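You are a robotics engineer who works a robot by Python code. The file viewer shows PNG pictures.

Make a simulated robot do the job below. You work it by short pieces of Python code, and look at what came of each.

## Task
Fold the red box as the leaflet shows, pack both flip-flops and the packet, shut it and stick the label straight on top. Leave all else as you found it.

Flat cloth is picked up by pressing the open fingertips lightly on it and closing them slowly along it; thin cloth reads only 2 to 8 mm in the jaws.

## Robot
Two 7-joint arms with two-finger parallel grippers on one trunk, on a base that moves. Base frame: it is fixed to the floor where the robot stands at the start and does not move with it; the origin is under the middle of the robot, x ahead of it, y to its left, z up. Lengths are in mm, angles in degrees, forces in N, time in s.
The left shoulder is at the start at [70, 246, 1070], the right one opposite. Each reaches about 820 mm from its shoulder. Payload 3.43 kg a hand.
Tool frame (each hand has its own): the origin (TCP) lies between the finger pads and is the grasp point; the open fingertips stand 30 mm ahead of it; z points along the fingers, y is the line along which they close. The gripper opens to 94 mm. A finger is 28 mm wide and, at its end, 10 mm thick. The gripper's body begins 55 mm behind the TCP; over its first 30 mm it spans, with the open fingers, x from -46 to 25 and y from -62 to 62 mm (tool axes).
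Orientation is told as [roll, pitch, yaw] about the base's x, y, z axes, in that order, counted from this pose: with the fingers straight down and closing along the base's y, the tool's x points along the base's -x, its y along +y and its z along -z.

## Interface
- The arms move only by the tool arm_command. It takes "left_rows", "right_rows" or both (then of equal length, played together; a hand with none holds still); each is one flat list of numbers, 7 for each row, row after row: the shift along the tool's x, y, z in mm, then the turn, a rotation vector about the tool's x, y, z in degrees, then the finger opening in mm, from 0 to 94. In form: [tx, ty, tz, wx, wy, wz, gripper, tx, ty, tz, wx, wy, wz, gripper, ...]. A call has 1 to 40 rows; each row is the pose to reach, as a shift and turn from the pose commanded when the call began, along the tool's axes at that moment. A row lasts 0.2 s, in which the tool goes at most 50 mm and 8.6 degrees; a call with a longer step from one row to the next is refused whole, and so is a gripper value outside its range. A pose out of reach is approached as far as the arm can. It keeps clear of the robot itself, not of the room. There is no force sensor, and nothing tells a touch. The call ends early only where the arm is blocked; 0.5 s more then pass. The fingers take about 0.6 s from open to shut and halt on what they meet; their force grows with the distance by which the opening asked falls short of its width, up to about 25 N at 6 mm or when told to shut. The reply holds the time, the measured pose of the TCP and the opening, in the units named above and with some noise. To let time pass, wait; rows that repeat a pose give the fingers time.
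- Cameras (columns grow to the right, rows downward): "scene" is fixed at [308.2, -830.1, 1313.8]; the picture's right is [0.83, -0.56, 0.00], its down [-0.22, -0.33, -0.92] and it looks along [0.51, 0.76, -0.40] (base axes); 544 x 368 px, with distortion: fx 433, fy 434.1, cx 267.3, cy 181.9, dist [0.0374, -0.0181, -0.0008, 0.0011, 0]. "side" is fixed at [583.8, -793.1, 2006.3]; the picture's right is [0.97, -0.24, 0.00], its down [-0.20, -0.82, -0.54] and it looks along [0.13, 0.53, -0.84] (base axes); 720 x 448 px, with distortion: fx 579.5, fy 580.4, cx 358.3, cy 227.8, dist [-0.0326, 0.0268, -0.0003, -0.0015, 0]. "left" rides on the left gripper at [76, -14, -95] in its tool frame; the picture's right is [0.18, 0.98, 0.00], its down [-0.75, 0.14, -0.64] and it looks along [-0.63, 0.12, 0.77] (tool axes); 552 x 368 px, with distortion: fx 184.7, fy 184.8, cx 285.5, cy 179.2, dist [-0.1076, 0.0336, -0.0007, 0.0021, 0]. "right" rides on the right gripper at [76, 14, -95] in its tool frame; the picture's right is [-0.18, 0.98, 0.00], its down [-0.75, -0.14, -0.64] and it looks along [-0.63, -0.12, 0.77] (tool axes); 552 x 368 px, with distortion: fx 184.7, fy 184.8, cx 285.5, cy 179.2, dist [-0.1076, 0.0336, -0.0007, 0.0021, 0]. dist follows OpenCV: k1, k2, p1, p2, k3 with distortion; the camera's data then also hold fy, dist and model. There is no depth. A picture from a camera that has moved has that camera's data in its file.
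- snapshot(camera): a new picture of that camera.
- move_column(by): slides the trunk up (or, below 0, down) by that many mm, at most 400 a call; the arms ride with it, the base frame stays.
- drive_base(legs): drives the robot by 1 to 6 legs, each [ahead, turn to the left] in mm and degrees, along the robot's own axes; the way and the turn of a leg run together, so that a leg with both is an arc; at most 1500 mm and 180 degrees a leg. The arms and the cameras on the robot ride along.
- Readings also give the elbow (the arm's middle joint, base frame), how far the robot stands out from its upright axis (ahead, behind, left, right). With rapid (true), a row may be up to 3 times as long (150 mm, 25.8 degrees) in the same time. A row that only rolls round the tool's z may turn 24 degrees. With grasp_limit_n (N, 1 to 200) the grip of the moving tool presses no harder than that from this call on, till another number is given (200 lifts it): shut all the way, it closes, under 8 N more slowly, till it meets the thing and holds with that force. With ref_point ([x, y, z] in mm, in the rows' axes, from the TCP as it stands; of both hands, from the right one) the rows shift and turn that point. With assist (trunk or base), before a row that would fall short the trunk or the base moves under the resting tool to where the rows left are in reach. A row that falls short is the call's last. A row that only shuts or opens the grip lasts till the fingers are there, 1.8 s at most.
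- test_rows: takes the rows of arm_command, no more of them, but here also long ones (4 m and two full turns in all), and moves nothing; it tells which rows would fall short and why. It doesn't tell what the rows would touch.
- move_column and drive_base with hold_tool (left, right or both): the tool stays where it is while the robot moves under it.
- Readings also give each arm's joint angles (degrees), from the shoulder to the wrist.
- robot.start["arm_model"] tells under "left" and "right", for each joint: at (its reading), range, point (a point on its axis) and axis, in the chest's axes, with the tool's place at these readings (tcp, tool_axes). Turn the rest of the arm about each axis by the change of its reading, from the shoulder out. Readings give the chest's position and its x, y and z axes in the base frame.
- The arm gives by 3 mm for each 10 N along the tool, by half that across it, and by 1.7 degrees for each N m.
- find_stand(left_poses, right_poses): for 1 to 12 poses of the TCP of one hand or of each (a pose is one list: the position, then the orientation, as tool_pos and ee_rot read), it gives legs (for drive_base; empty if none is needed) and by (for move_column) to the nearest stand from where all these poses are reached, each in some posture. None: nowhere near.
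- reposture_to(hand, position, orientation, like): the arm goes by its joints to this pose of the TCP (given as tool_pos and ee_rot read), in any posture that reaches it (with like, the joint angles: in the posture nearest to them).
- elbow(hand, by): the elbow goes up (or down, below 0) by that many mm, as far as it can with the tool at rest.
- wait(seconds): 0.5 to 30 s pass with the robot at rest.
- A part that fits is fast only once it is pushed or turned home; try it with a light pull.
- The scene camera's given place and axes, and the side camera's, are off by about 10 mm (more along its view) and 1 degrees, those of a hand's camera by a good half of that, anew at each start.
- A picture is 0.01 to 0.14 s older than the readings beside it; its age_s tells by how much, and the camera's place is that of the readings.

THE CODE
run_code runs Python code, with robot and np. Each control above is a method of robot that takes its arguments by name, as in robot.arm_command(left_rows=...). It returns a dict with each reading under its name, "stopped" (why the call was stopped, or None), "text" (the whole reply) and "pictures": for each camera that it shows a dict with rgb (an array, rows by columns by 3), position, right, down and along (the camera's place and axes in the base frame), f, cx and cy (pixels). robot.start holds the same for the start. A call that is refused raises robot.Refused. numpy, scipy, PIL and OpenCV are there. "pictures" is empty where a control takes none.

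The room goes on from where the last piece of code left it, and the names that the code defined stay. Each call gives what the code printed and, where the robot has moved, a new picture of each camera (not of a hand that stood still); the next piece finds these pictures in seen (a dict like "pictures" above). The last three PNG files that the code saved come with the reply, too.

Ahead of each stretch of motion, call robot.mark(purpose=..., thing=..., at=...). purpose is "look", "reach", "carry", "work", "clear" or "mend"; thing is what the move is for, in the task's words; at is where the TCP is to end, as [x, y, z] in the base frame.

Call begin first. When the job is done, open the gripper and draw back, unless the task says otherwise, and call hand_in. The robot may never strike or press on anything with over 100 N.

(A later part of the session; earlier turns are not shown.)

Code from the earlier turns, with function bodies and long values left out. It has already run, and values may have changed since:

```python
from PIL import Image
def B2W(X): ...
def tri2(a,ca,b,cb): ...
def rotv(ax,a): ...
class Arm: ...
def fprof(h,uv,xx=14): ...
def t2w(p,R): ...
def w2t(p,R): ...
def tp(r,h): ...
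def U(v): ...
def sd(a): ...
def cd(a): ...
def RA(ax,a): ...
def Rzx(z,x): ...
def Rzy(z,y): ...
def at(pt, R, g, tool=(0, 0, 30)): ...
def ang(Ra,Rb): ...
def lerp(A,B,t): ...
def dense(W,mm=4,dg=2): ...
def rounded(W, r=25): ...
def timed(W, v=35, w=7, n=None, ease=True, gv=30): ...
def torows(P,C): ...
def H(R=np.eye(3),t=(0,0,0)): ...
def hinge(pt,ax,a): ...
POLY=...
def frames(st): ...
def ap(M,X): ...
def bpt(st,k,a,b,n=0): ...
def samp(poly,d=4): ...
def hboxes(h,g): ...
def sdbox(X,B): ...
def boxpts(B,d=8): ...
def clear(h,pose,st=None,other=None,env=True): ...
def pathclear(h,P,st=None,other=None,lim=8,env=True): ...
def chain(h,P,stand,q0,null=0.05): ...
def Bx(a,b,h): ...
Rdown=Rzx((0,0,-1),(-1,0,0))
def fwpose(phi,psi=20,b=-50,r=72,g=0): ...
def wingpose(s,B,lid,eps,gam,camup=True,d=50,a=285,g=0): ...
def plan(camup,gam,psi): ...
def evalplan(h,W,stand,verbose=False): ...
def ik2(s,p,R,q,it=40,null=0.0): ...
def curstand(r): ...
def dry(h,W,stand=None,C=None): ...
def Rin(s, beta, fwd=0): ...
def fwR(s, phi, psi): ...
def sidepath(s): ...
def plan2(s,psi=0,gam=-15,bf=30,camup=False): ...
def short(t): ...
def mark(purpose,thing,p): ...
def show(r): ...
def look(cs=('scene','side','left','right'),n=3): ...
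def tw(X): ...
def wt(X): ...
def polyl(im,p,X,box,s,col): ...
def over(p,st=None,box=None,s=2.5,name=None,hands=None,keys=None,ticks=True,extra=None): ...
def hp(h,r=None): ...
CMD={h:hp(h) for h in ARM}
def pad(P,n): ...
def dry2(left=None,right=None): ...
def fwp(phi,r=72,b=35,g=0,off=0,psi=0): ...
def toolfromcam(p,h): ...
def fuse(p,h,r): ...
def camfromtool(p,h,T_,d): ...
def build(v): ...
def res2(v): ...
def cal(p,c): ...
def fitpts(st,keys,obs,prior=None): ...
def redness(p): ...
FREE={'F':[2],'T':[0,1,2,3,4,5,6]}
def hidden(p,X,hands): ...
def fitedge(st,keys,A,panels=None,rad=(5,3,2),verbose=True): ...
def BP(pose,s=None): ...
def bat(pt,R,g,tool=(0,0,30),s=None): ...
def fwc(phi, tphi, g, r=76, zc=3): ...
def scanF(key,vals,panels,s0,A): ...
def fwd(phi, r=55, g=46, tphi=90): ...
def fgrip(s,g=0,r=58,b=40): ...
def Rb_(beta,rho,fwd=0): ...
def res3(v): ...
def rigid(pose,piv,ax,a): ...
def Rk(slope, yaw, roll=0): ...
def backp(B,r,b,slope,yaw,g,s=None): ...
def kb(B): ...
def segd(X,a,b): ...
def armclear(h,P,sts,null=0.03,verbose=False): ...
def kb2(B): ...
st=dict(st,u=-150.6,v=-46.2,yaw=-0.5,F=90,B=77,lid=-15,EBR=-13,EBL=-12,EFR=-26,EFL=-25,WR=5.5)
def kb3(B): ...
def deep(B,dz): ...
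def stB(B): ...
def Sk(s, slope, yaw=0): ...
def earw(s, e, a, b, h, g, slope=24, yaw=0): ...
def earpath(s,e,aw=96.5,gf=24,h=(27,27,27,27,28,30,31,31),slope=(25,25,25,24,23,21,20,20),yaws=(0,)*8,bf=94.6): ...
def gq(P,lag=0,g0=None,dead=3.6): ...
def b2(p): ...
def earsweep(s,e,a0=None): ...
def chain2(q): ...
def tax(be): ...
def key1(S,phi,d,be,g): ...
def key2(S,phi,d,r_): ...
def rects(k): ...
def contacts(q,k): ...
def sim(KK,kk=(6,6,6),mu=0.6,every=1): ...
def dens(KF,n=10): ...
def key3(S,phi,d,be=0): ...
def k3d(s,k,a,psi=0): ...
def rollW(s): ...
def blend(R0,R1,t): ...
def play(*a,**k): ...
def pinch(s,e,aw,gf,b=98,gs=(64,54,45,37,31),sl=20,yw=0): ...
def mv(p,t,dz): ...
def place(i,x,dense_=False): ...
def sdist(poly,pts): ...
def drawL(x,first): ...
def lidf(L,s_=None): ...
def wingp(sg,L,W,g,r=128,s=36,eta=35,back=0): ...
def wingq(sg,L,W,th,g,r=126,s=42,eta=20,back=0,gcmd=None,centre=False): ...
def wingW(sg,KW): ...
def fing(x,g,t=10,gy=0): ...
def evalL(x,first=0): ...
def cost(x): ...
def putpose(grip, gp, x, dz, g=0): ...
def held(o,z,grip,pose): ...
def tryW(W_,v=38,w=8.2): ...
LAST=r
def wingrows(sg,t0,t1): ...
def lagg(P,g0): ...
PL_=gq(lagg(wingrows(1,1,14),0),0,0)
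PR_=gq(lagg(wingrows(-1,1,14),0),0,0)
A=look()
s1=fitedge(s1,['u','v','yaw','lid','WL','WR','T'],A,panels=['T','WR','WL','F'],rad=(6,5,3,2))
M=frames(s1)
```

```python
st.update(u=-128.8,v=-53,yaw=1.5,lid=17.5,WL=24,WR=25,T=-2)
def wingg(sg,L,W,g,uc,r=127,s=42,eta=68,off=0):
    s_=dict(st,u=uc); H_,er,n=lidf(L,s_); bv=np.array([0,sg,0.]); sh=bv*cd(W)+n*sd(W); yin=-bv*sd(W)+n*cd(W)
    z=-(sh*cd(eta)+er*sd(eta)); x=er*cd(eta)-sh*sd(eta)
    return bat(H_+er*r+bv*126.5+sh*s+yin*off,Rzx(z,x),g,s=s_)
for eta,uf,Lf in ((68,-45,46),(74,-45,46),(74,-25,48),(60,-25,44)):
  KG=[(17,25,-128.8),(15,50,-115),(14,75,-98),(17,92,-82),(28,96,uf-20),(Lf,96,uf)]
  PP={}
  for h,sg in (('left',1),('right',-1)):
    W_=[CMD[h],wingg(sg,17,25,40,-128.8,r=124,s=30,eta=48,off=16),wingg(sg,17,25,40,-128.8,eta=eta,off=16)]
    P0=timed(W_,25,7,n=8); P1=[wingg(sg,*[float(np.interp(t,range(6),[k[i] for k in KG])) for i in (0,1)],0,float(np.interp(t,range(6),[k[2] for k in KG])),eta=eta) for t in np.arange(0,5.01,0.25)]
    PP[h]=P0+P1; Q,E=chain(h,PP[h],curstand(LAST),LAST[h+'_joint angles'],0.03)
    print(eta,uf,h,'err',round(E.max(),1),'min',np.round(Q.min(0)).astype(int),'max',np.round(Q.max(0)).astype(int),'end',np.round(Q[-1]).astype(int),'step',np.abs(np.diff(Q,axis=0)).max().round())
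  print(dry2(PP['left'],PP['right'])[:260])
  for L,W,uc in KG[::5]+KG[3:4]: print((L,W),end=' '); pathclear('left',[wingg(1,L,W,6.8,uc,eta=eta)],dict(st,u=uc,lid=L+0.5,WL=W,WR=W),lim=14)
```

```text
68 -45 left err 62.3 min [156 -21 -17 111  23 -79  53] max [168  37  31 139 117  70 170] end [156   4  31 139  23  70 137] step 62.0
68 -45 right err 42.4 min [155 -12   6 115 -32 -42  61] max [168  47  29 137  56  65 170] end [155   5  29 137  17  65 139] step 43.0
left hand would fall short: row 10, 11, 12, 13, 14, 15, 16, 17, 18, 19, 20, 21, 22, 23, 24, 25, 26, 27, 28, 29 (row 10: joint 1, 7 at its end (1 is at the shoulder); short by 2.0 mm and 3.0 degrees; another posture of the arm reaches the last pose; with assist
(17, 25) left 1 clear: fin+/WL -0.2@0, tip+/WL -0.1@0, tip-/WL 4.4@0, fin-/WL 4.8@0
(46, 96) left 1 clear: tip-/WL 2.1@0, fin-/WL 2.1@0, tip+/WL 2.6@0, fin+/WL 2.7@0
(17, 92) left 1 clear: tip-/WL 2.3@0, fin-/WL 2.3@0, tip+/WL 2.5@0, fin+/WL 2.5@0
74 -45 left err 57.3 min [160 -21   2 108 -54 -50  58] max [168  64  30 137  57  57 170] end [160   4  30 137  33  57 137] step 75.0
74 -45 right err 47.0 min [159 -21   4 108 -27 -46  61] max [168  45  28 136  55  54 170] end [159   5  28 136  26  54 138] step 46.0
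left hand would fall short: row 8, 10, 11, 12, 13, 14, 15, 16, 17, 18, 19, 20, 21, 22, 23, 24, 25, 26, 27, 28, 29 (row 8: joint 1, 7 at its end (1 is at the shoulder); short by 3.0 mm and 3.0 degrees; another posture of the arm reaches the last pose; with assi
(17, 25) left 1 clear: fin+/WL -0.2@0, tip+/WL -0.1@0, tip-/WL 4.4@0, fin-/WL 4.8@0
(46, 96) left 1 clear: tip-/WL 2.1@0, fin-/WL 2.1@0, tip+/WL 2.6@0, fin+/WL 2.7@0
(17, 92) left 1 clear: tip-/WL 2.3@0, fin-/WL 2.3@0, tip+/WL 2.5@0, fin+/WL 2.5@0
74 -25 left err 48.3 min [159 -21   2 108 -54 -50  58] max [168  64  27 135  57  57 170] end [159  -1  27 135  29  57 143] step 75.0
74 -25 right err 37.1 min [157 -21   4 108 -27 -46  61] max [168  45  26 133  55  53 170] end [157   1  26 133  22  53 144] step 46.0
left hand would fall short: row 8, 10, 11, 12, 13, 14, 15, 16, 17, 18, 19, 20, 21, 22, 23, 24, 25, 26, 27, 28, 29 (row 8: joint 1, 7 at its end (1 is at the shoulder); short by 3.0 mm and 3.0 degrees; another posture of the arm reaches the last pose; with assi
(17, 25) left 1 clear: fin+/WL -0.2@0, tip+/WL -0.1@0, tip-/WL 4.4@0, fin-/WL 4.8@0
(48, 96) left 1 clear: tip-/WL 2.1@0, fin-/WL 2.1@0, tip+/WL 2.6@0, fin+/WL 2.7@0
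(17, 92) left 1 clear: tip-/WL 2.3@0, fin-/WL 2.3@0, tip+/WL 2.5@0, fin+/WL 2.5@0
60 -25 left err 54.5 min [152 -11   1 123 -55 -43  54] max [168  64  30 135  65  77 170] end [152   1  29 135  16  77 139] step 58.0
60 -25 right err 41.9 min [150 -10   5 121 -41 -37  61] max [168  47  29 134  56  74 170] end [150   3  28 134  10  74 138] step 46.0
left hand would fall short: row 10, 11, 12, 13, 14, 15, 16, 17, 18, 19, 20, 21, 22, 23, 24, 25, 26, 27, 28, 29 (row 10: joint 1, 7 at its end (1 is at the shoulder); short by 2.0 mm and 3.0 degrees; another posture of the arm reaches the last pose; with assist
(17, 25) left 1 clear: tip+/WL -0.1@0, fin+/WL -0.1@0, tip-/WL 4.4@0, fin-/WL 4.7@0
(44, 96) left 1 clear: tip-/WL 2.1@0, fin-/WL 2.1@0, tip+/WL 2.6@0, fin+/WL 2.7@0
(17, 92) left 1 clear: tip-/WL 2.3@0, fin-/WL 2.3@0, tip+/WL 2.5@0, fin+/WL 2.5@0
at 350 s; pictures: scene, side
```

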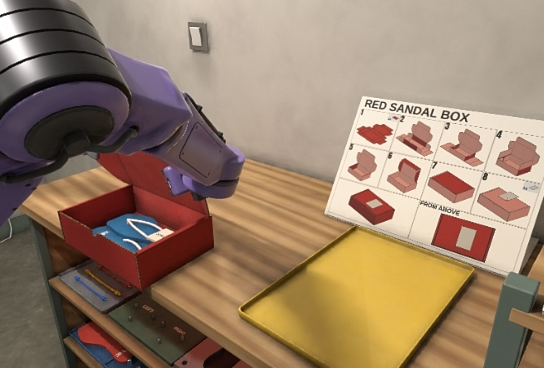

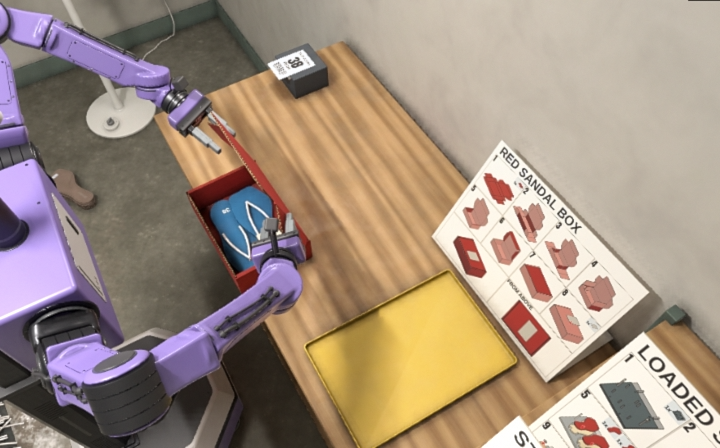

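```python
def wingg(sg,L,W,g,uc,r=122,s=42,eta=76,off=0,back=0):
    s_=dict(st,u=uc); H_,er,n=lidf(L,s_); bv=np.array([0,sg,0.]); sh=bv*cd(W)+n*sd(W); yin=-bv*sd(W)+n*cd(W)
    z=-(sh*cd(eta)+er*sd(eta)); x=-(er*cd(eta)-sh*sd(eta))
    return bat(H_+er*r+bv*126.5+sh*s+yin*off-z*back,Rzx(z,x),g,s=s_)
def kgrows(sg,KG,eta,step=0.25,t0=0):
    n=len(KG); return [wingg(sg,*[float(np.interp(t,range(n),[k[i] for k in KG])) for i in (0,1)],0,float(np.interp(t,range(n),[k[2] for k in KG])),eta=eta) for t in np.arange(t0,n-0.99,step)]
s0=curstand(LAST)
for eta,uf,Lf,dz in ((76,-45,46,0),(76,-70,46,0),(76,-70,46,100),(80,-70,46,0),(80,-85,46,100)):
  KG=[(0,24,-128.8),(0,50,-118),(4,75,-106),(14,92,-96),(28,96,uf-12),(Lf,96,uf)]
  for h,sg in (('left',1),('right',-1)):
    P1=kgrows(sg,KG,eta); Q,E=chain(h,[P1[0]]*6+P1,(s0[0],s0[1],s0[2],s0[3]+dz),[140,25,35,90,-20,-70,-30],0.03); Q=Q[5:];E=E[5:]
    print(eta,uf,dz,h,'err',round(E.max(),1),'start',np.round(Q[0]).astype(int),'min',np.round(Q.min(0)).astype(int),'max',np.round(Q.max(0)).astype(int),'end',np.round(Q[-1]).astype(int),'step',np.abs(np.diff(Q,axis=0)).max().round())
  for L,W,uc in KG[::5]+KG[2:4]: print((L,W),end=' '); pathclear('left',[wingg(1,L,W,6.8,uc,eta=eta)],dict(st,u=uc,lid=L+0.5,WL=W,WR=W),lim=14)
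```

```text
76 -45 0 left err 0.0 start [150  31  34  95 -12 -78 -11] min [ 150    5   25   95 -115  -78  -11] max [168  32  35 136 -12 -33 162] end [ 158    8   30  136 -115  -57  162] step 18.0
76 -45 0 right err 0.0 start [146  28  37  89 -10 -80 -16] min [ 145    2   24   89 -122  -80  -16] max [168  28  38 135 -10 -25 159] end [ 155   11   30  135 -122  -55  159] step 24.0
(0, 24) left 1 clear: fin-/WL -0.2@0, tip-/WL 0.0@0, tip+/WL 4.3@0, fin+/WL 4.7@0
(46, 96) left 1 clear: tip+/WL 2.1@0, fin+/WL 2.1@0, tip-/WL 2.6@0, fin-/WL 2.7@0, body/T 7.9@0
(4, 75) left 1 clear: tip-/WL 1.7@0, fin-/WL 1.7@0, tip+/WL 3.0@0, fin+/WL 3.1@0
(14, 92) left 1 clear: tip+/WL 2.3@0, fin+/WL 2.3@0, tip-/WL 2.5@0, fin-/WL 2.5@0, body/T 12.2@0
76 -70 0 left err 0.0 start [150  31  34  95 -12 -78 -11] min [ 150   10   25   95 -113  -78  -11] max [168  32  35 141 -12 -42 163] end [ 158   11   33  141 -113  -63  163] step 14.0
76 -70 0 right err 0.0 start [146  28  37  89 -10 -80 -16] min [ 145    7   25   89 -120  -80  -16] max [168  28  38 139 -10 -34 159] end [ 156   15   33  139 -120  -60  159] step 17.0
(0, 24) left 1 clear: fin-/WL -0.2@0, tip-/WL 0.0@0, tip+/WL 4.3@0, fin+/WL 4.7@0
(46, 96) left 1 clear: tip+/WL 2.1@0, fin+/WL 2.1@0, tip-/WL 2.6@0, fin-/WL 2.7@0, body/T 7.9@0
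(4, 75) left 1 clear: tip-/WL 1.7@0, fin-/WL 1.7@0, tip+/WL 3.0@0, fin+/WL 3.1@0
(14, 92) left 1 clear: tip+/WL 2.3@0, fin+/WL 2.3@0, tip-/WL 2.5@0, fin-/WL 2.5@0, body/T 12.2@0
76 -70 100 left err 0.1 start [143  31  30 101 -23 -60 -16] min [143 -21  17 101 -28 -61 -33] max [167  31  30 136  62  66  63] end [145 -12  26 136  19  66 -23] step 93.0
76 -70 100 right err 0.1 start [139  28  34  96 -20 -63 -21] min [138 -21  17  96 -28 -63 -21] max [165  29  34 135  26  59  55] end [148 -19  22 135  13  59 -12] step 52.0
(0, 24) left 1 clear: fin-/WL -0.2@0, tip-/WL 0.0@0, tip+/WL 4.3@0, fin+/WL 4.7@0
(46, 96) left 1 clear: tip+/WL 2.1@0, fin+/WL 2.1@0, tip-/WL 2.6@0, fin-/WL 2.7@0, body/T 7.9@0
(4, 75) left 1 clear: tip-/WL 1.7@0, fin-/WL 1.7@0, tip+/WL 3.0@0, fin+/WL 3.1@0
(14, 92) left 1 clear: tip+/WL 2.3@0, fin+/WL 2.3@0, tip-/WL 2.5@0, fin-/WL 2.5@0, body/T 12.2@0
80 -70 0 left err 0.0 start [150  28  34  93 -11 -81 -10] min [ 149    8   25   93 -110  -82  -10] max [168  28  35 140 -11 -41 157] end [ 161   11   32  140 -110  -55  157] step 15.0
80 -70 0 right err 0.0 start [145  25  37  87  -9 -83 -14] min [ 145    6   25   87 -117  -83  -14] max [168  25  37 138  -9 -33 153] end [ 159   13   31  138 -117  -52  153] step 18.0
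(0, 24) left 1 clear: fin-/WL -0.2@0, tip-/WL 0.0@0, tip+/WL 4.3@0, fin+/WL 4.8@0, body/T 12.6@0
(46, 96) left 1 clear: body/T 1.7@0, tip+/WL 2.1@0, fin+/WL 2.1@0, tip-/WL 2.6@0, fin-/WL 2.7@0
(4, 75) left 1 clear: tip-/WL 1.7@0, fin-/WL 1.7@0, tip+/WL 3.0@0, fin+/WL 3.1@0, body/T 8.9@0
(14, 92) left 1 clear: tip+/WL 2.3@0, fin+/WL 2.3@0, tip-/WL 2.5@0, fin-/WL 2.5@0, body/T 6.0@0
80 -85 100 left err 0.1 start [143  28  30  99 -21 -64 -14] min [ 131  -21   18   99 -121  -84  -14] max [168  28  36 139 -19  -3 169] end [ 131   19   36  139 -121  -84  169] step 78.0
80 -85 100 right err 0.1 start [138  25  33  94 -19 -67 -19] min [138 -21  18  94 -28 -67 -19] max [166  25  33 137  22  52  57] end [152 -19  23 137  15  52  -9] step 50.0
(0, 24) left 1 clear: fin-/WL -0.2@0, tip-/WL 0.0@0, tip+/WL 4.3@0, fin+/WL 4.8@0, body/T 12.6@0
(46, 96) left 1 clear: body/T 1.7@0, tip+/WL 2.1@0, fin+/WL 2.1@0, tip-/WL 2.6@0, fin-/WL 2.7@0
(4, 75) left 1 clear: tip-/WL 1.7@0, fin-/WL 1.7@0, tip+/WL 3.0@0, fin+/WL 3.1@0, body/T 8.9@0
(14, 92) left 1 clear: tip+/WL 2.3@0, fin+/WL 2.3@0, tip-/WL 2.5@0, fin-/WL 2.5@0, body/T 6.0@0
at 350 s; pictures: none, as the robot has not moved
```

```python
PP={}
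for h,sg in (('left',1),('right',-1)):
    c_=CMD[h]; tgt=wingg(sg,-8,24,60,-128.8,back=78)
    w1=(c_[0]+[22,sg*14,4],c_[1],40); w2=(c_[0]+[48,sg*52,22],c_[1],46); w3=(c_[0]+[58,sg*95,50],blend(c_[1],Rin(sg,50),0.25),55)
    w4=(tgt[0]+[-10,sg*55,-8],Rin(sg,42),60)
    PP[h]=[c_,w1,w2,w3,w4,(tgt[0]+[0,sg*18,4],blend(w4[1],tgt[1],0.7),60),tgt]
n=max(len(timed(rounded(PP[h],25),24,8.2)) for h in PP)
PP={h:gq(timed(rounded(PP[h],25),24,8.2,n=n),0,40) for h in PP}; print(n,dry2(PP['left'],PP['right']))
for h in PP:
    for L in (-25,-8,5): print(L,end=' '); pathclear(h,PP[h][4:],dict(st,lid=L),lim=15)
    Q,E=chain(h,PP[h],s0,LAST[h+'_joint angles'],0.03); print(np.round(Q[-1]))
KG=[(-8,24,-128.8),(-5,50,-120),(2,75,-108),(14,92,-94),(28,96,-76),(46,96,-58)]
print(dry2(PP['left'][2::3]+[PP['left'][-1]]+kgrows(1,KG,76),PP['right'][2::3]+[PP['right'][-1]]+kgrows(-1,KG,76)))
```

```text
25 every row is in reach
-25 left 21 clear: 
-8 left 21 clear: 
5 left 21 clear: tip+/WL 3.8@0
[ 147.   24.   35.   71.    9. -105.   -8.]
-25 right 21 clear: 
-8 right 21 clear: 
5 right 21 clear: tip-/WR 1.6@0
[ 139.   22.   44.   63.    7. -111.   -7.]
every row is in reach
at 350 s; pictures: scene, side
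```

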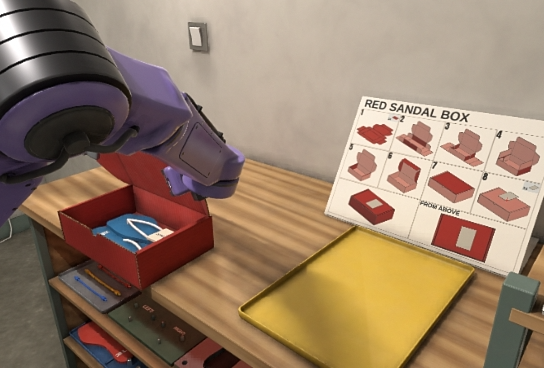

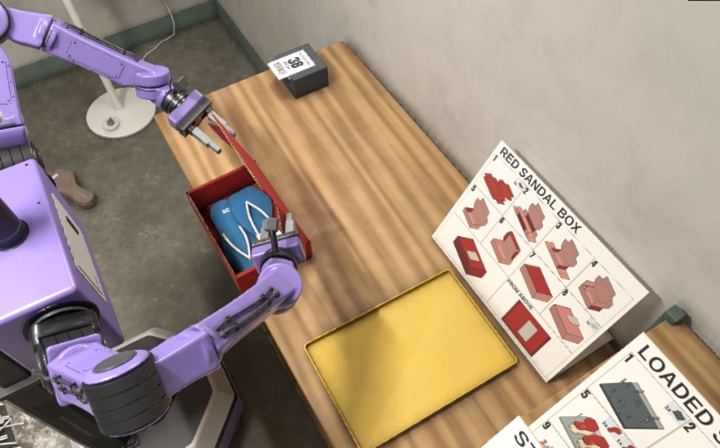

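```python
mark('mend','red box lid wings',PP['right'][-1][0])
r=play(left=PP['left'],right=PP['right'])
A=look()
Lb=scanF('lid',np.arange(-30,15,1.),['T','WR','WL'],st,{c:A[c] for c in ('scene','side')}); print(Lb)
s1=fitedge(dict(st,lid=Lb),['u','v','yaw','lid','WL','WR','T'],{c:A[c] for c in ('scene','side')},panels=['T','WR','WL','F'],rad=(6,5,3,2))
over(A['side'],s1,(160,60,390,310),3.6,'a.png')
over(A['right'],s1,None,1.8,'c.png'); over(A['left'],s1,None,1.8,'d.png');
```

```text
left [-39.9 139.4 305.7] err [-0.6  1.2  0.1] [-0.2  0.1 -0. ] g 59.7 q [149, 21, 29, 72, 14, -103, -12]
right [ -29.3 -239.   307.6] err [0.1 0.2 2. ] [-0.3 -0.  -0. ] g 60.1 q [141, 19, 37, 63, 12, -110, -11]
t 355.4 chest z 1070.5
3.0
edge {'u': (-130.4, 0.3), 'v': (-55.6, 0.6), 'yaw': (1.3, 0.1), 'lid': (2.6, 0.2), 'WL': (18.6, 0.8), 'WR': (22.2, 0.6), 'T': (-0.1, 0.8)} n [189, 94] med 0.26
at 355 s; pictures: scene, right, left, side, a.png, c.png, d.png
```

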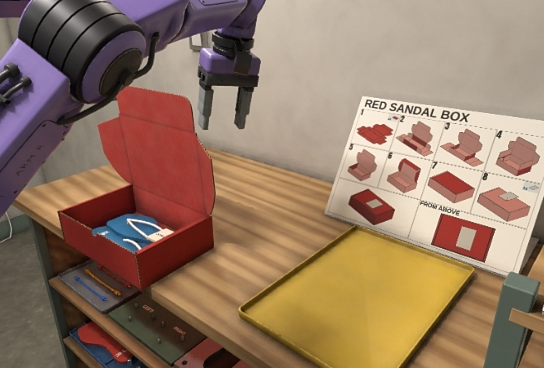

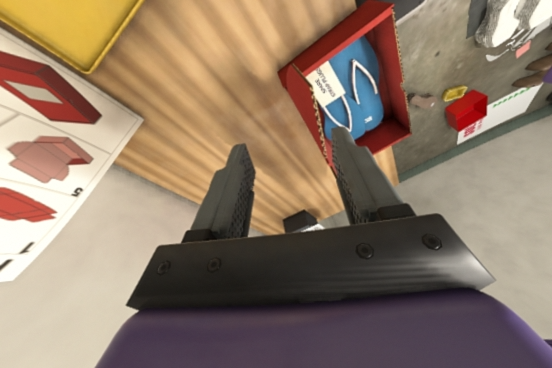

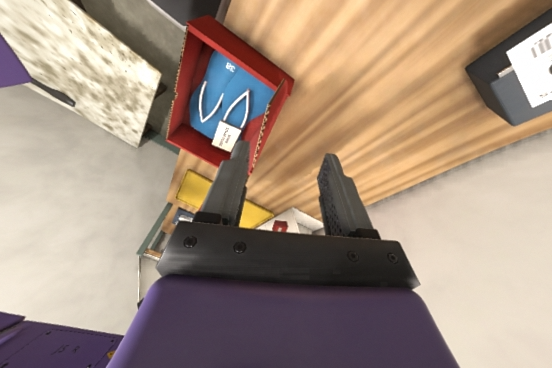

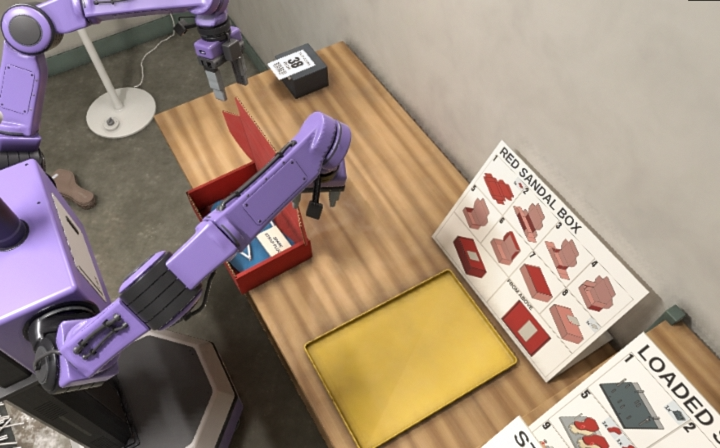

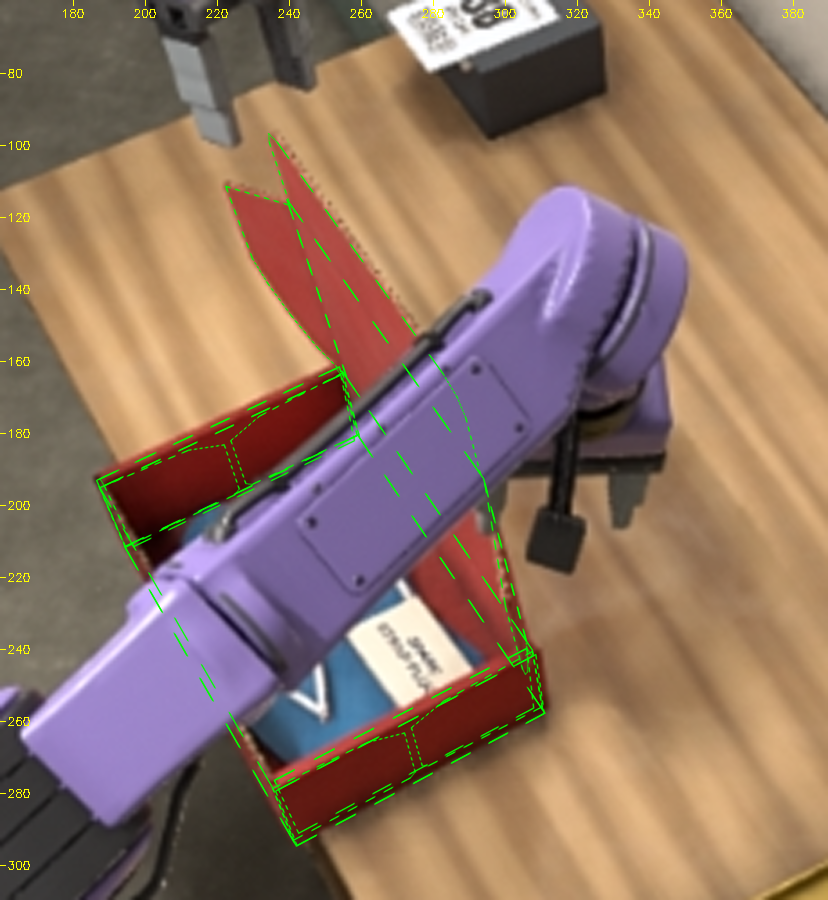

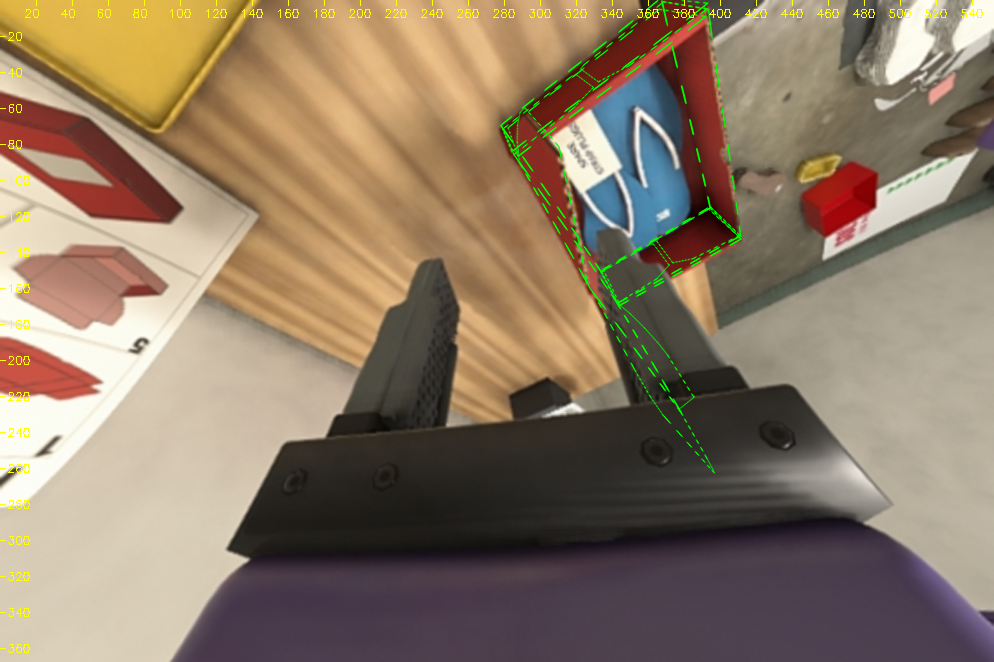

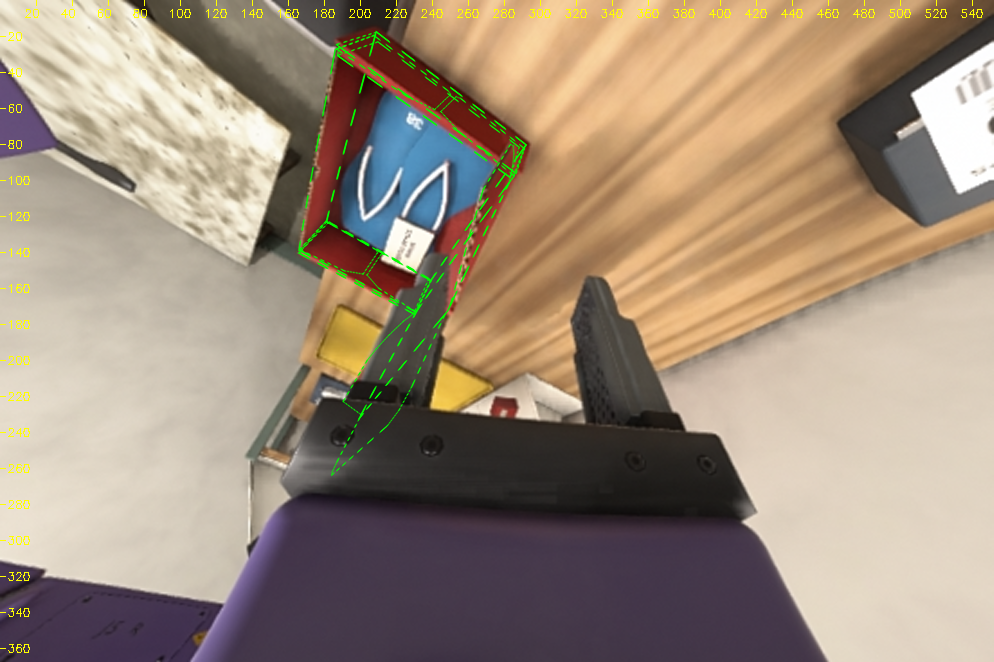

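```python
import inspect
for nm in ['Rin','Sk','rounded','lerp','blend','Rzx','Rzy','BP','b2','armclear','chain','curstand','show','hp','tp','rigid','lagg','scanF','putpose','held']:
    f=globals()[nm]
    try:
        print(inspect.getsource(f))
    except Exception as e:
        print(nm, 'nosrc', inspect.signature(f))
print(st); print(s1); print(Rdown)
print({k:POLY[k] for k in POLY}); print(FREE)
A=look()
st.update({k:s1[k] for k in ('u','v','yaw','B','lid','WL','WR','T')})
over(A['scene'],st,None,2,'a.png'); over(A['side'],st,None,1.8,'b.png')
Image.fromarray(np.vstack([over(A['left'],st,None,2),over(A['right'],st,None,2)])).save('c.png')
```

```text
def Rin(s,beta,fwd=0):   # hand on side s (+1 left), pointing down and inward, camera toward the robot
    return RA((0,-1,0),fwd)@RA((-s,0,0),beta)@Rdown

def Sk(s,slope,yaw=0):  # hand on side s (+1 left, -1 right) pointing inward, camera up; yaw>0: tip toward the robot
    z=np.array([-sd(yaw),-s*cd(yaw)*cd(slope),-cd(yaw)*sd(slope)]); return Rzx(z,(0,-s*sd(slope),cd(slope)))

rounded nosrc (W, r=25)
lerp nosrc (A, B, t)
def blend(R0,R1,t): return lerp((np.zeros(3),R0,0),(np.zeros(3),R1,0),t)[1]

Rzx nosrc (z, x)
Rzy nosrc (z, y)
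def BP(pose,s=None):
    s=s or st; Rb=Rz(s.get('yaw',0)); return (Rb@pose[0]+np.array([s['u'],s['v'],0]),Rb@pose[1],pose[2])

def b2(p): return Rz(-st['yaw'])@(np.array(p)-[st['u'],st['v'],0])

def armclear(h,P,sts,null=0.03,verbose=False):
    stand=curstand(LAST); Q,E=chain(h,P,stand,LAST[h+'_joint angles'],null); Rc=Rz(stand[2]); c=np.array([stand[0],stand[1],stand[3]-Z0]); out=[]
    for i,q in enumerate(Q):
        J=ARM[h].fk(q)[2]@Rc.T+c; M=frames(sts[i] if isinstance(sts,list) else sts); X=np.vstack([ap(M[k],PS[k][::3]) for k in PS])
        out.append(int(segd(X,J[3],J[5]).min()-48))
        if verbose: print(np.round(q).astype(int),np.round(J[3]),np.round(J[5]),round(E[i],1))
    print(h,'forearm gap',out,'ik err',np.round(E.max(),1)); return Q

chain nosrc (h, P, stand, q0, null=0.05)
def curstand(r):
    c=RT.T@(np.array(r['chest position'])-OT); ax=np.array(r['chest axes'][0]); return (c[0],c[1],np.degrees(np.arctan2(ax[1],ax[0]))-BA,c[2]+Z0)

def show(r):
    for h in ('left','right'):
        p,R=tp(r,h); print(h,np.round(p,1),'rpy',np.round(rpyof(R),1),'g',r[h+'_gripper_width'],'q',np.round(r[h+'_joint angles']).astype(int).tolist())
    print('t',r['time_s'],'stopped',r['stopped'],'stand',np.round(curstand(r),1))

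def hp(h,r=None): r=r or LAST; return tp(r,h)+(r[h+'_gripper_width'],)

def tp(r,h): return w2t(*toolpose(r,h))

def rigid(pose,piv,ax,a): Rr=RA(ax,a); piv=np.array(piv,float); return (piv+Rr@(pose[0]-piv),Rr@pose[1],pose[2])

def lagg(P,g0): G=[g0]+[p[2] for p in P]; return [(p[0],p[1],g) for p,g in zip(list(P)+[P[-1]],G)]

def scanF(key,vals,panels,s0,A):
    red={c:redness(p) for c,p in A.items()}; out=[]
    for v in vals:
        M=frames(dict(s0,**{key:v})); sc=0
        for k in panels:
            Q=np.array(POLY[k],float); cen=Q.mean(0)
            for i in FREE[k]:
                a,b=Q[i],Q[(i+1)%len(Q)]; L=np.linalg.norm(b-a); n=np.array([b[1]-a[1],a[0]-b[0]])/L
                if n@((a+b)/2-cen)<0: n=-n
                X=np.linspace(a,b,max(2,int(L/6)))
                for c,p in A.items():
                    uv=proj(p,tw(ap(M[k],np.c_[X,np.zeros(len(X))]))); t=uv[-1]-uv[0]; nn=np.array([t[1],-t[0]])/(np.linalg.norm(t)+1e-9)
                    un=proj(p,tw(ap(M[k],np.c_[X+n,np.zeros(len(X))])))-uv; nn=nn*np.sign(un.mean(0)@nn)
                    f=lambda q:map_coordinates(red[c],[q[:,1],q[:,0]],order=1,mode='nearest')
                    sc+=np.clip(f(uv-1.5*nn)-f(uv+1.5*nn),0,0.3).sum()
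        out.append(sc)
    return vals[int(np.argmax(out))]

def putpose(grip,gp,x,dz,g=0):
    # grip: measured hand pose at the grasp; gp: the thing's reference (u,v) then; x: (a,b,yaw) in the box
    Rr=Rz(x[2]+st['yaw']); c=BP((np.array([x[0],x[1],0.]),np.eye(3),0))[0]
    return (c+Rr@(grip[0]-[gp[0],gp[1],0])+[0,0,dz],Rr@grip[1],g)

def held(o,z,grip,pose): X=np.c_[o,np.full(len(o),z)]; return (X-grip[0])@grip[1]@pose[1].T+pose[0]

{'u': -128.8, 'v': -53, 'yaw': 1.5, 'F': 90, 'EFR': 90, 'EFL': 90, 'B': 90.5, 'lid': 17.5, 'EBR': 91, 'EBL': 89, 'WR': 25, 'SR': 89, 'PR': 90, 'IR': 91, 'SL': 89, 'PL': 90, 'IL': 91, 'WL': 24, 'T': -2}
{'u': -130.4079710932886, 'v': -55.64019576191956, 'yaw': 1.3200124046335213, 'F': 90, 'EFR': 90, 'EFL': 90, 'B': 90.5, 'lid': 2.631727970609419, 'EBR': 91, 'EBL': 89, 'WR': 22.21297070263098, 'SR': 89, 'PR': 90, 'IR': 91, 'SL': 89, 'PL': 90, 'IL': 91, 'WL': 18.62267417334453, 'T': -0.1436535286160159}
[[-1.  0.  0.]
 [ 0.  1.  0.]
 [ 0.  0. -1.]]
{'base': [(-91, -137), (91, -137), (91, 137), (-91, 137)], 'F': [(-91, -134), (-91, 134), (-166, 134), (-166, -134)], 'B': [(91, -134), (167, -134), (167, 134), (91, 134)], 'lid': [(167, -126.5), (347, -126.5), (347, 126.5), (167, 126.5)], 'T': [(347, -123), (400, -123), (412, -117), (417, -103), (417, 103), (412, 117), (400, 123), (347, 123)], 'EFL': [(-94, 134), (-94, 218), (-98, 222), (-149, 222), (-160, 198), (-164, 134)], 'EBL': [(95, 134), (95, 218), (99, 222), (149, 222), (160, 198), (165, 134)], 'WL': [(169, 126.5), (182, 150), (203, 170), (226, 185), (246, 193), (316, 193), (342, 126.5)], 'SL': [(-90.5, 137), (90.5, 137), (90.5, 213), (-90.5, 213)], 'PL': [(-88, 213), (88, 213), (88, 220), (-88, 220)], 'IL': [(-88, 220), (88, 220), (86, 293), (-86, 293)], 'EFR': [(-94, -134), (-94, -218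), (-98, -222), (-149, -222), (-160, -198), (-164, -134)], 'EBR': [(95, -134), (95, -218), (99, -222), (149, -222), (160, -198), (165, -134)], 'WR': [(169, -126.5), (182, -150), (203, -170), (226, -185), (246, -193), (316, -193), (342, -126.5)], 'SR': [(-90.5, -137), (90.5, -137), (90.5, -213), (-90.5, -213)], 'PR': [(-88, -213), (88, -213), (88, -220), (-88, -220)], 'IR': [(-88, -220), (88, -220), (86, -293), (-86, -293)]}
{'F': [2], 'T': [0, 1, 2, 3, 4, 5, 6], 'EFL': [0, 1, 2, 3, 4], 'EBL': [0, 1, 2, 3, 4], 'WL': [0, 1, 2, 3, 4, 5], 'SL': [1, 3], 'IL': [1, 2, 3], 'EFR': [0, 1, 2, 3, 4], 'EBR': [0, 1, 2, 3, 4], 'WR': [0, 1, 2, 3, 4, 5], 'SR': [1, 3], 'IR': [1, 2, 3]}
at 355 s; pictures: a.png, b.png, c.png
```

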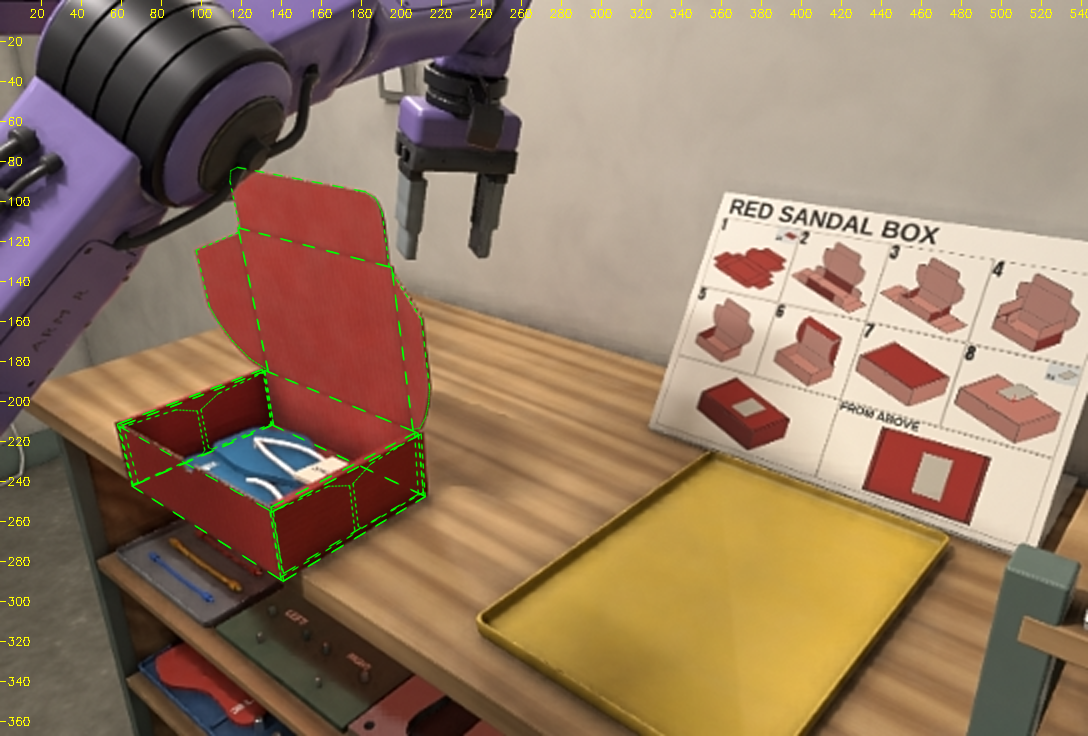

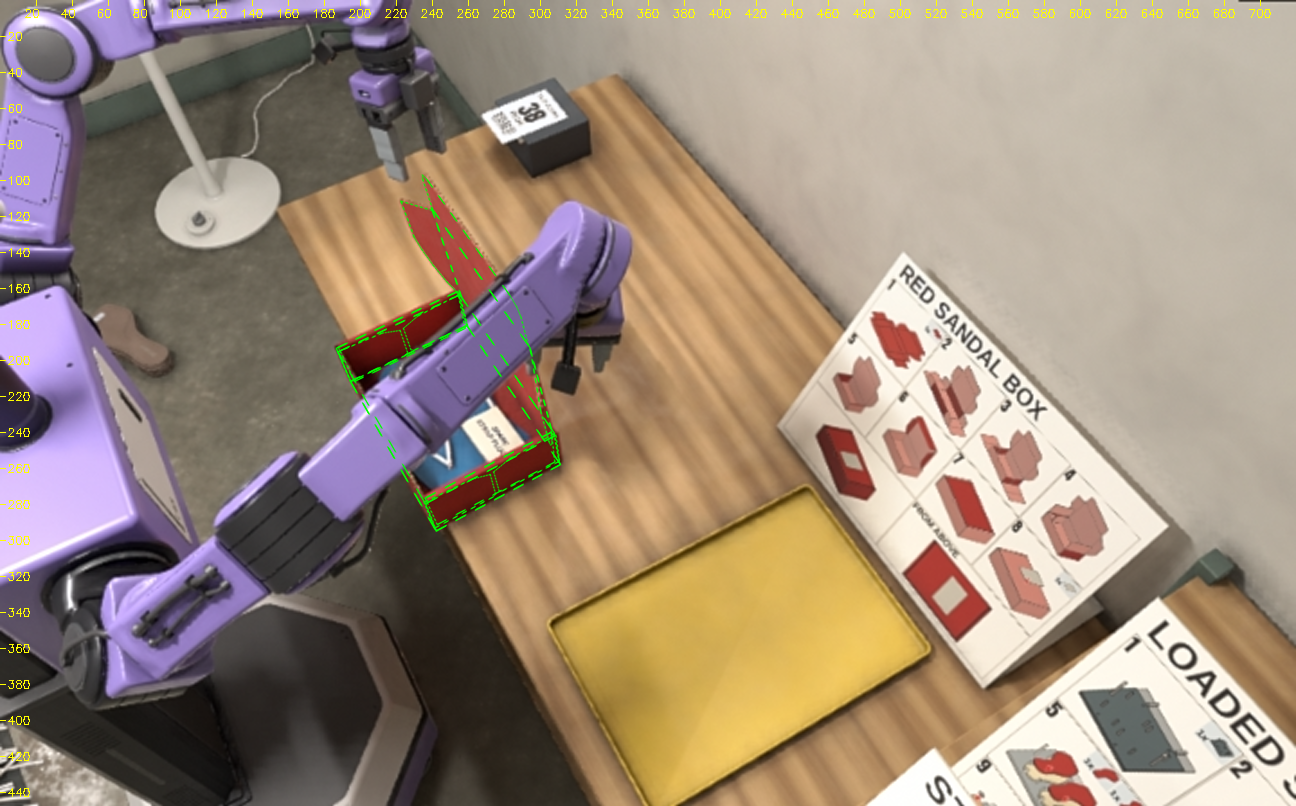

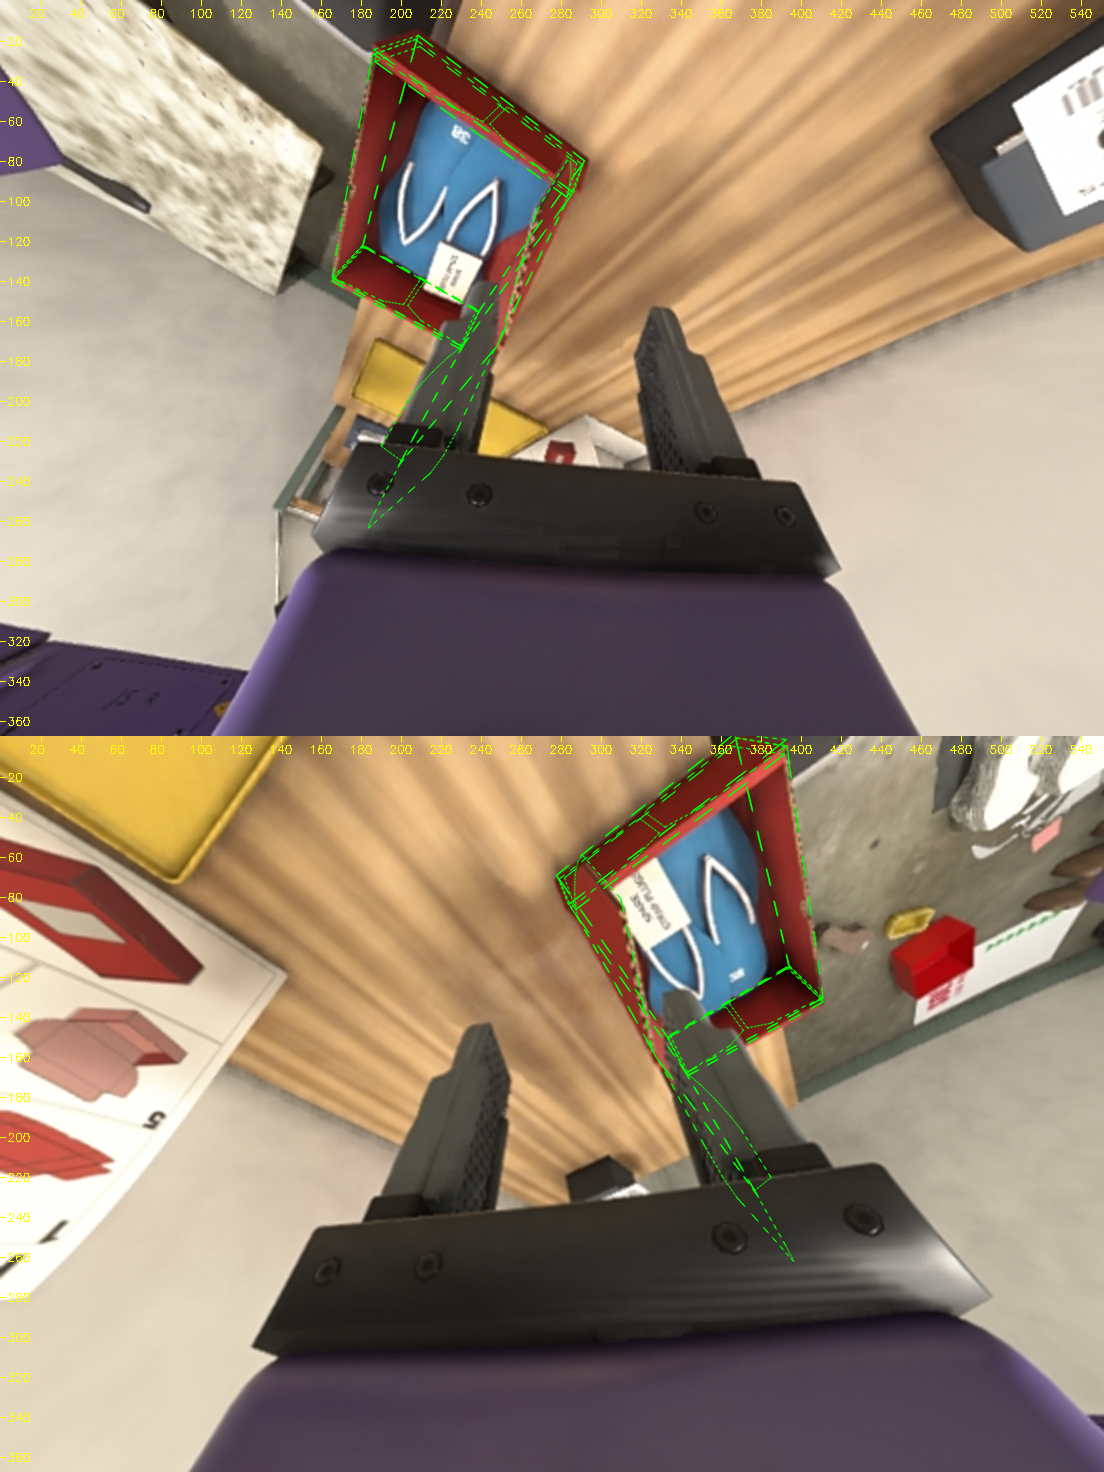

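```python
Wn={'left':st['WL'],'right':st['WR']}; SG={'left':1,'right':-1}
PP={}
for h in SG:
    sg=SG[h]
    W=[CMD[h],wingg(sg,st['lid'],Wn[h],40,st['u'],back=58),wingg(sg,st['lid'],Wn[h],26,st['u'],back=0)]
    PP[h]=gq(timed(rounded(W,15),24,5,n=7),g0=60)
    print(h,[np.round(p[0]).tolist()+[round(p[2])] for p in PP[h]])
    print(pathclear(h,PP[h],st))
print(dry2(PP['left'],PP['right']))
KG=[(2.6,20,-130.4),(2,50,-120),(4,75,-108),(14,92,-94),(28,96,-76),(46,96,-58)]
KL=kgrows(1,KG,76); KR=kgrows(-1,KG,76)
for a,b in zip(KL,KR): print(np.round(a[0]),np.round(a[1][:,2],2),np.round(b[0]))
print(dry2(PP['left']+KL,PP['right']+KR))
show(LAST)
```

```text
left [[-45.0, 137.0, 302.0, 60], [-57.0, 135.0, 295.0, 50], [-68.0, 133.0, 285.0, 43], [-72.0, 128.0, 267.0, 36], [-69.0, 124.0, 248.0, 31], [-68.0, 121.0, 234.0, 26], [-67.0, 119.0, 227.0, 26]]
left 7 clear: 
None
right [[-36.0, -239.0, 302.0, 60], [-51.0, -239.0, 294.0, 49], [-64.0, -239.0, 283.0, 42], [-67.0, -235.0, 265.0, 36], [-64.0, -231.0, 247.0, 31], [-63.0, -228.0, 234.0, 26], [-62.0, -226.0, 227.0, 26]]
right 7 clear: 
None
every row is in reach
[-68. 119. 227.] [ 0.13 -0.22 -0.97] [ -60. -227.  227.]
[-71. 116. 227.] [ 0.16 -0.21 -0.96] [ -63. -224.  227.]
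[-73. 112. 227.] [ 0.18 -0.19 -0.96] [ -65. -221.  227.]
[-75. 108. 227.] [ 0.2  -0.17 -0.96] [ -67. -217.  227.]
[-76. 104. 227.] [ 0.22 -0.15 -0.96] [ -69. -213.  227.]
[-78.  99. 226.] [ 0.25 -0.13 -0.96] [ -71. -208.  226.]
[-79.  94. 226.] [ 0.27 -0.11 -0.96] [ -72. -204.  226.]
[-79.  89. 225.] [ 0.29 -0.08 -0.95] [ -72. -199.  225.]
[-79.  84. 225.] [ 0.3  -0.06 -0.95] [ -72. -194.  225.]
[-82.  81. 222.] [ 0.35 -0.04 -0.94] [ -76. -191.  222.]
[-86.  77. 219.] [ 0.39 -0.02 -0.92] [ -80. -187.  219.]
[-88.  73. 215.] [ 0.43  0.   -0.9 ] [ -83. -184.  215.]
[-91.  69. 212.] [ 0.47  0.02 -0.88] [ -85. -180.  212.]
[-94.  68. 207.] [ 0.52  0.02 -0.85] [ -89. -180.  207.]
[-98.  67. 201.] [ 0.57  0.03 -0.82] [ -92. -179.  201.]
[-100.   66.  194.] [ 0.62  0.04 -0.78] [ -95. -178.  194.]
[-103.   65.  188.] [ 0.67  0.04 -0.74] [ -97. -178.  188.]
[-106.   65.  178.] [ 0.72  0.04 -0.69] [-101. -178.  178.]
[-110.   65.  168.] [ 0.78  0.04 -0.63] [-104. -178.  168.]
[-112.   65.  158.] [ 0.82  0.04 -0.57] [-106. -178.  158.]
[-113.   64.  147.] [ 0.86  0.05 -0.5 ] [-108. -178.  147.]
every row is in reach
left [-39.9 139.4 305.7] rpy [ -7.6 -10.8 -62.9] g 59.7 q [149, 21, 29, 72, 14, -103, -12]
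right [ -29.3 -239.   307.6] rpy [  7.3 -10.4  65.9] g 60.1 q [141, 19, 37, 63, 12, -110, -11]
t 355.4 stopped None stand [-595.3  -48.1   -1.3 1070.5]
at 355 s; pictures: scene, side
```

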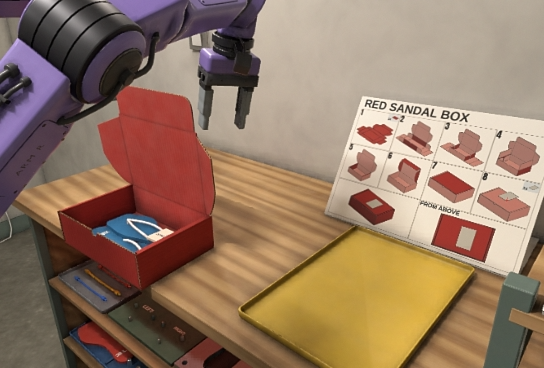

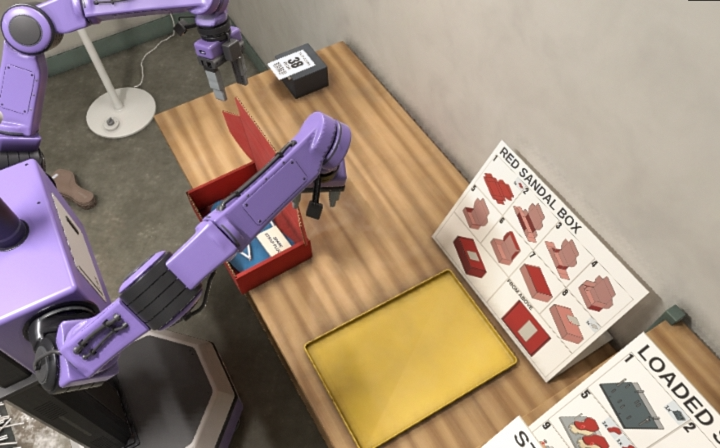

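```python
mark('reach','lid wings of the red box',PP['left'][-1][0])
r=play(left=PP['left'],right=PP['right']); show(r)
A=look()
s2=fitedge(st,['u','v','yaw','lid','WL','WR','T'],{c:A[c] for c in ('scene','side')})
s3=fitedge(s2,['lid','WL','WR'],{c:A[c] for c in ('left','right')},panels=['WL','WR'])
H=[hp('left'),hp('right')]
over(A['scene'],s2,(40,40,280,310),4,'a.png',hands=H)
Image.fromarray(np.vstack([over(A['left'],s2,(130,20,430,260),3,hands=H[:1]),over(A['right'],s2,(130,20,430,260),3,hands=H[1:])])).save('c.png')
```

```text
left [-67.6 119.4 226.9] err [-0.9  0.4 -0.5] [ 0.3 -0.  -0.3] g 26.2 q [156, 27, 27, 97, -7, -72, -24]
right [ -61.6 -227.3  228.6] err [ 0.1 -1.1  1.3] [-0.2 -0.1 -0.2] g 25.9 q [150, 28, 34, 93, -11, -75, -20]
t 357.4 chest z 1070.5
left [-67.6 119.4 226.9] rpy [  2.7 -14.6 -71. ] g 26.2 q [156, 27, 27, 97, -7, -72, -24]
right [ -61.6 -227.3  228.6] rpy [ -2.7 -14.8  69.6] g 25.9 q [150, 28, 34, 93, -11, -75, -20]
t 357.4 stopped None stand [-595.5  -48.4   -1.3 1070.5]
edge {'u': (-130.8, 0.3), 'v': (-59.8, 0.3), 'yaw': (1.8, 0.2), 'lid': (2.7, 0.3), 'WL': (16.2, 1.2), 'WR': (25.9, 0.7), 'T': (-1.0, 1.2)} n [280, 232] med 0.54
edge {'lid': (3.7, 0.1), 'WL': (14.7, 0.3), 'WR': (23.6, 0.3)} n [22, 26] med 0.28
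Traceback (most recent call last):
  File "code145", line 7, in <module>
    over(A['scene'],s2,(40,40,280,310),4,'a.png',hands=H)
    ~~~~^^^^^^^^^^^^^^^^^^^^^^^^^^^^^^^^^^^^^^^^^^^^^^^^^
  File "code15", line 15, in over
    M=frames(st)
TypeError: 'list' object is not callable
at 357 s; pictures: scene, right, left, side
```

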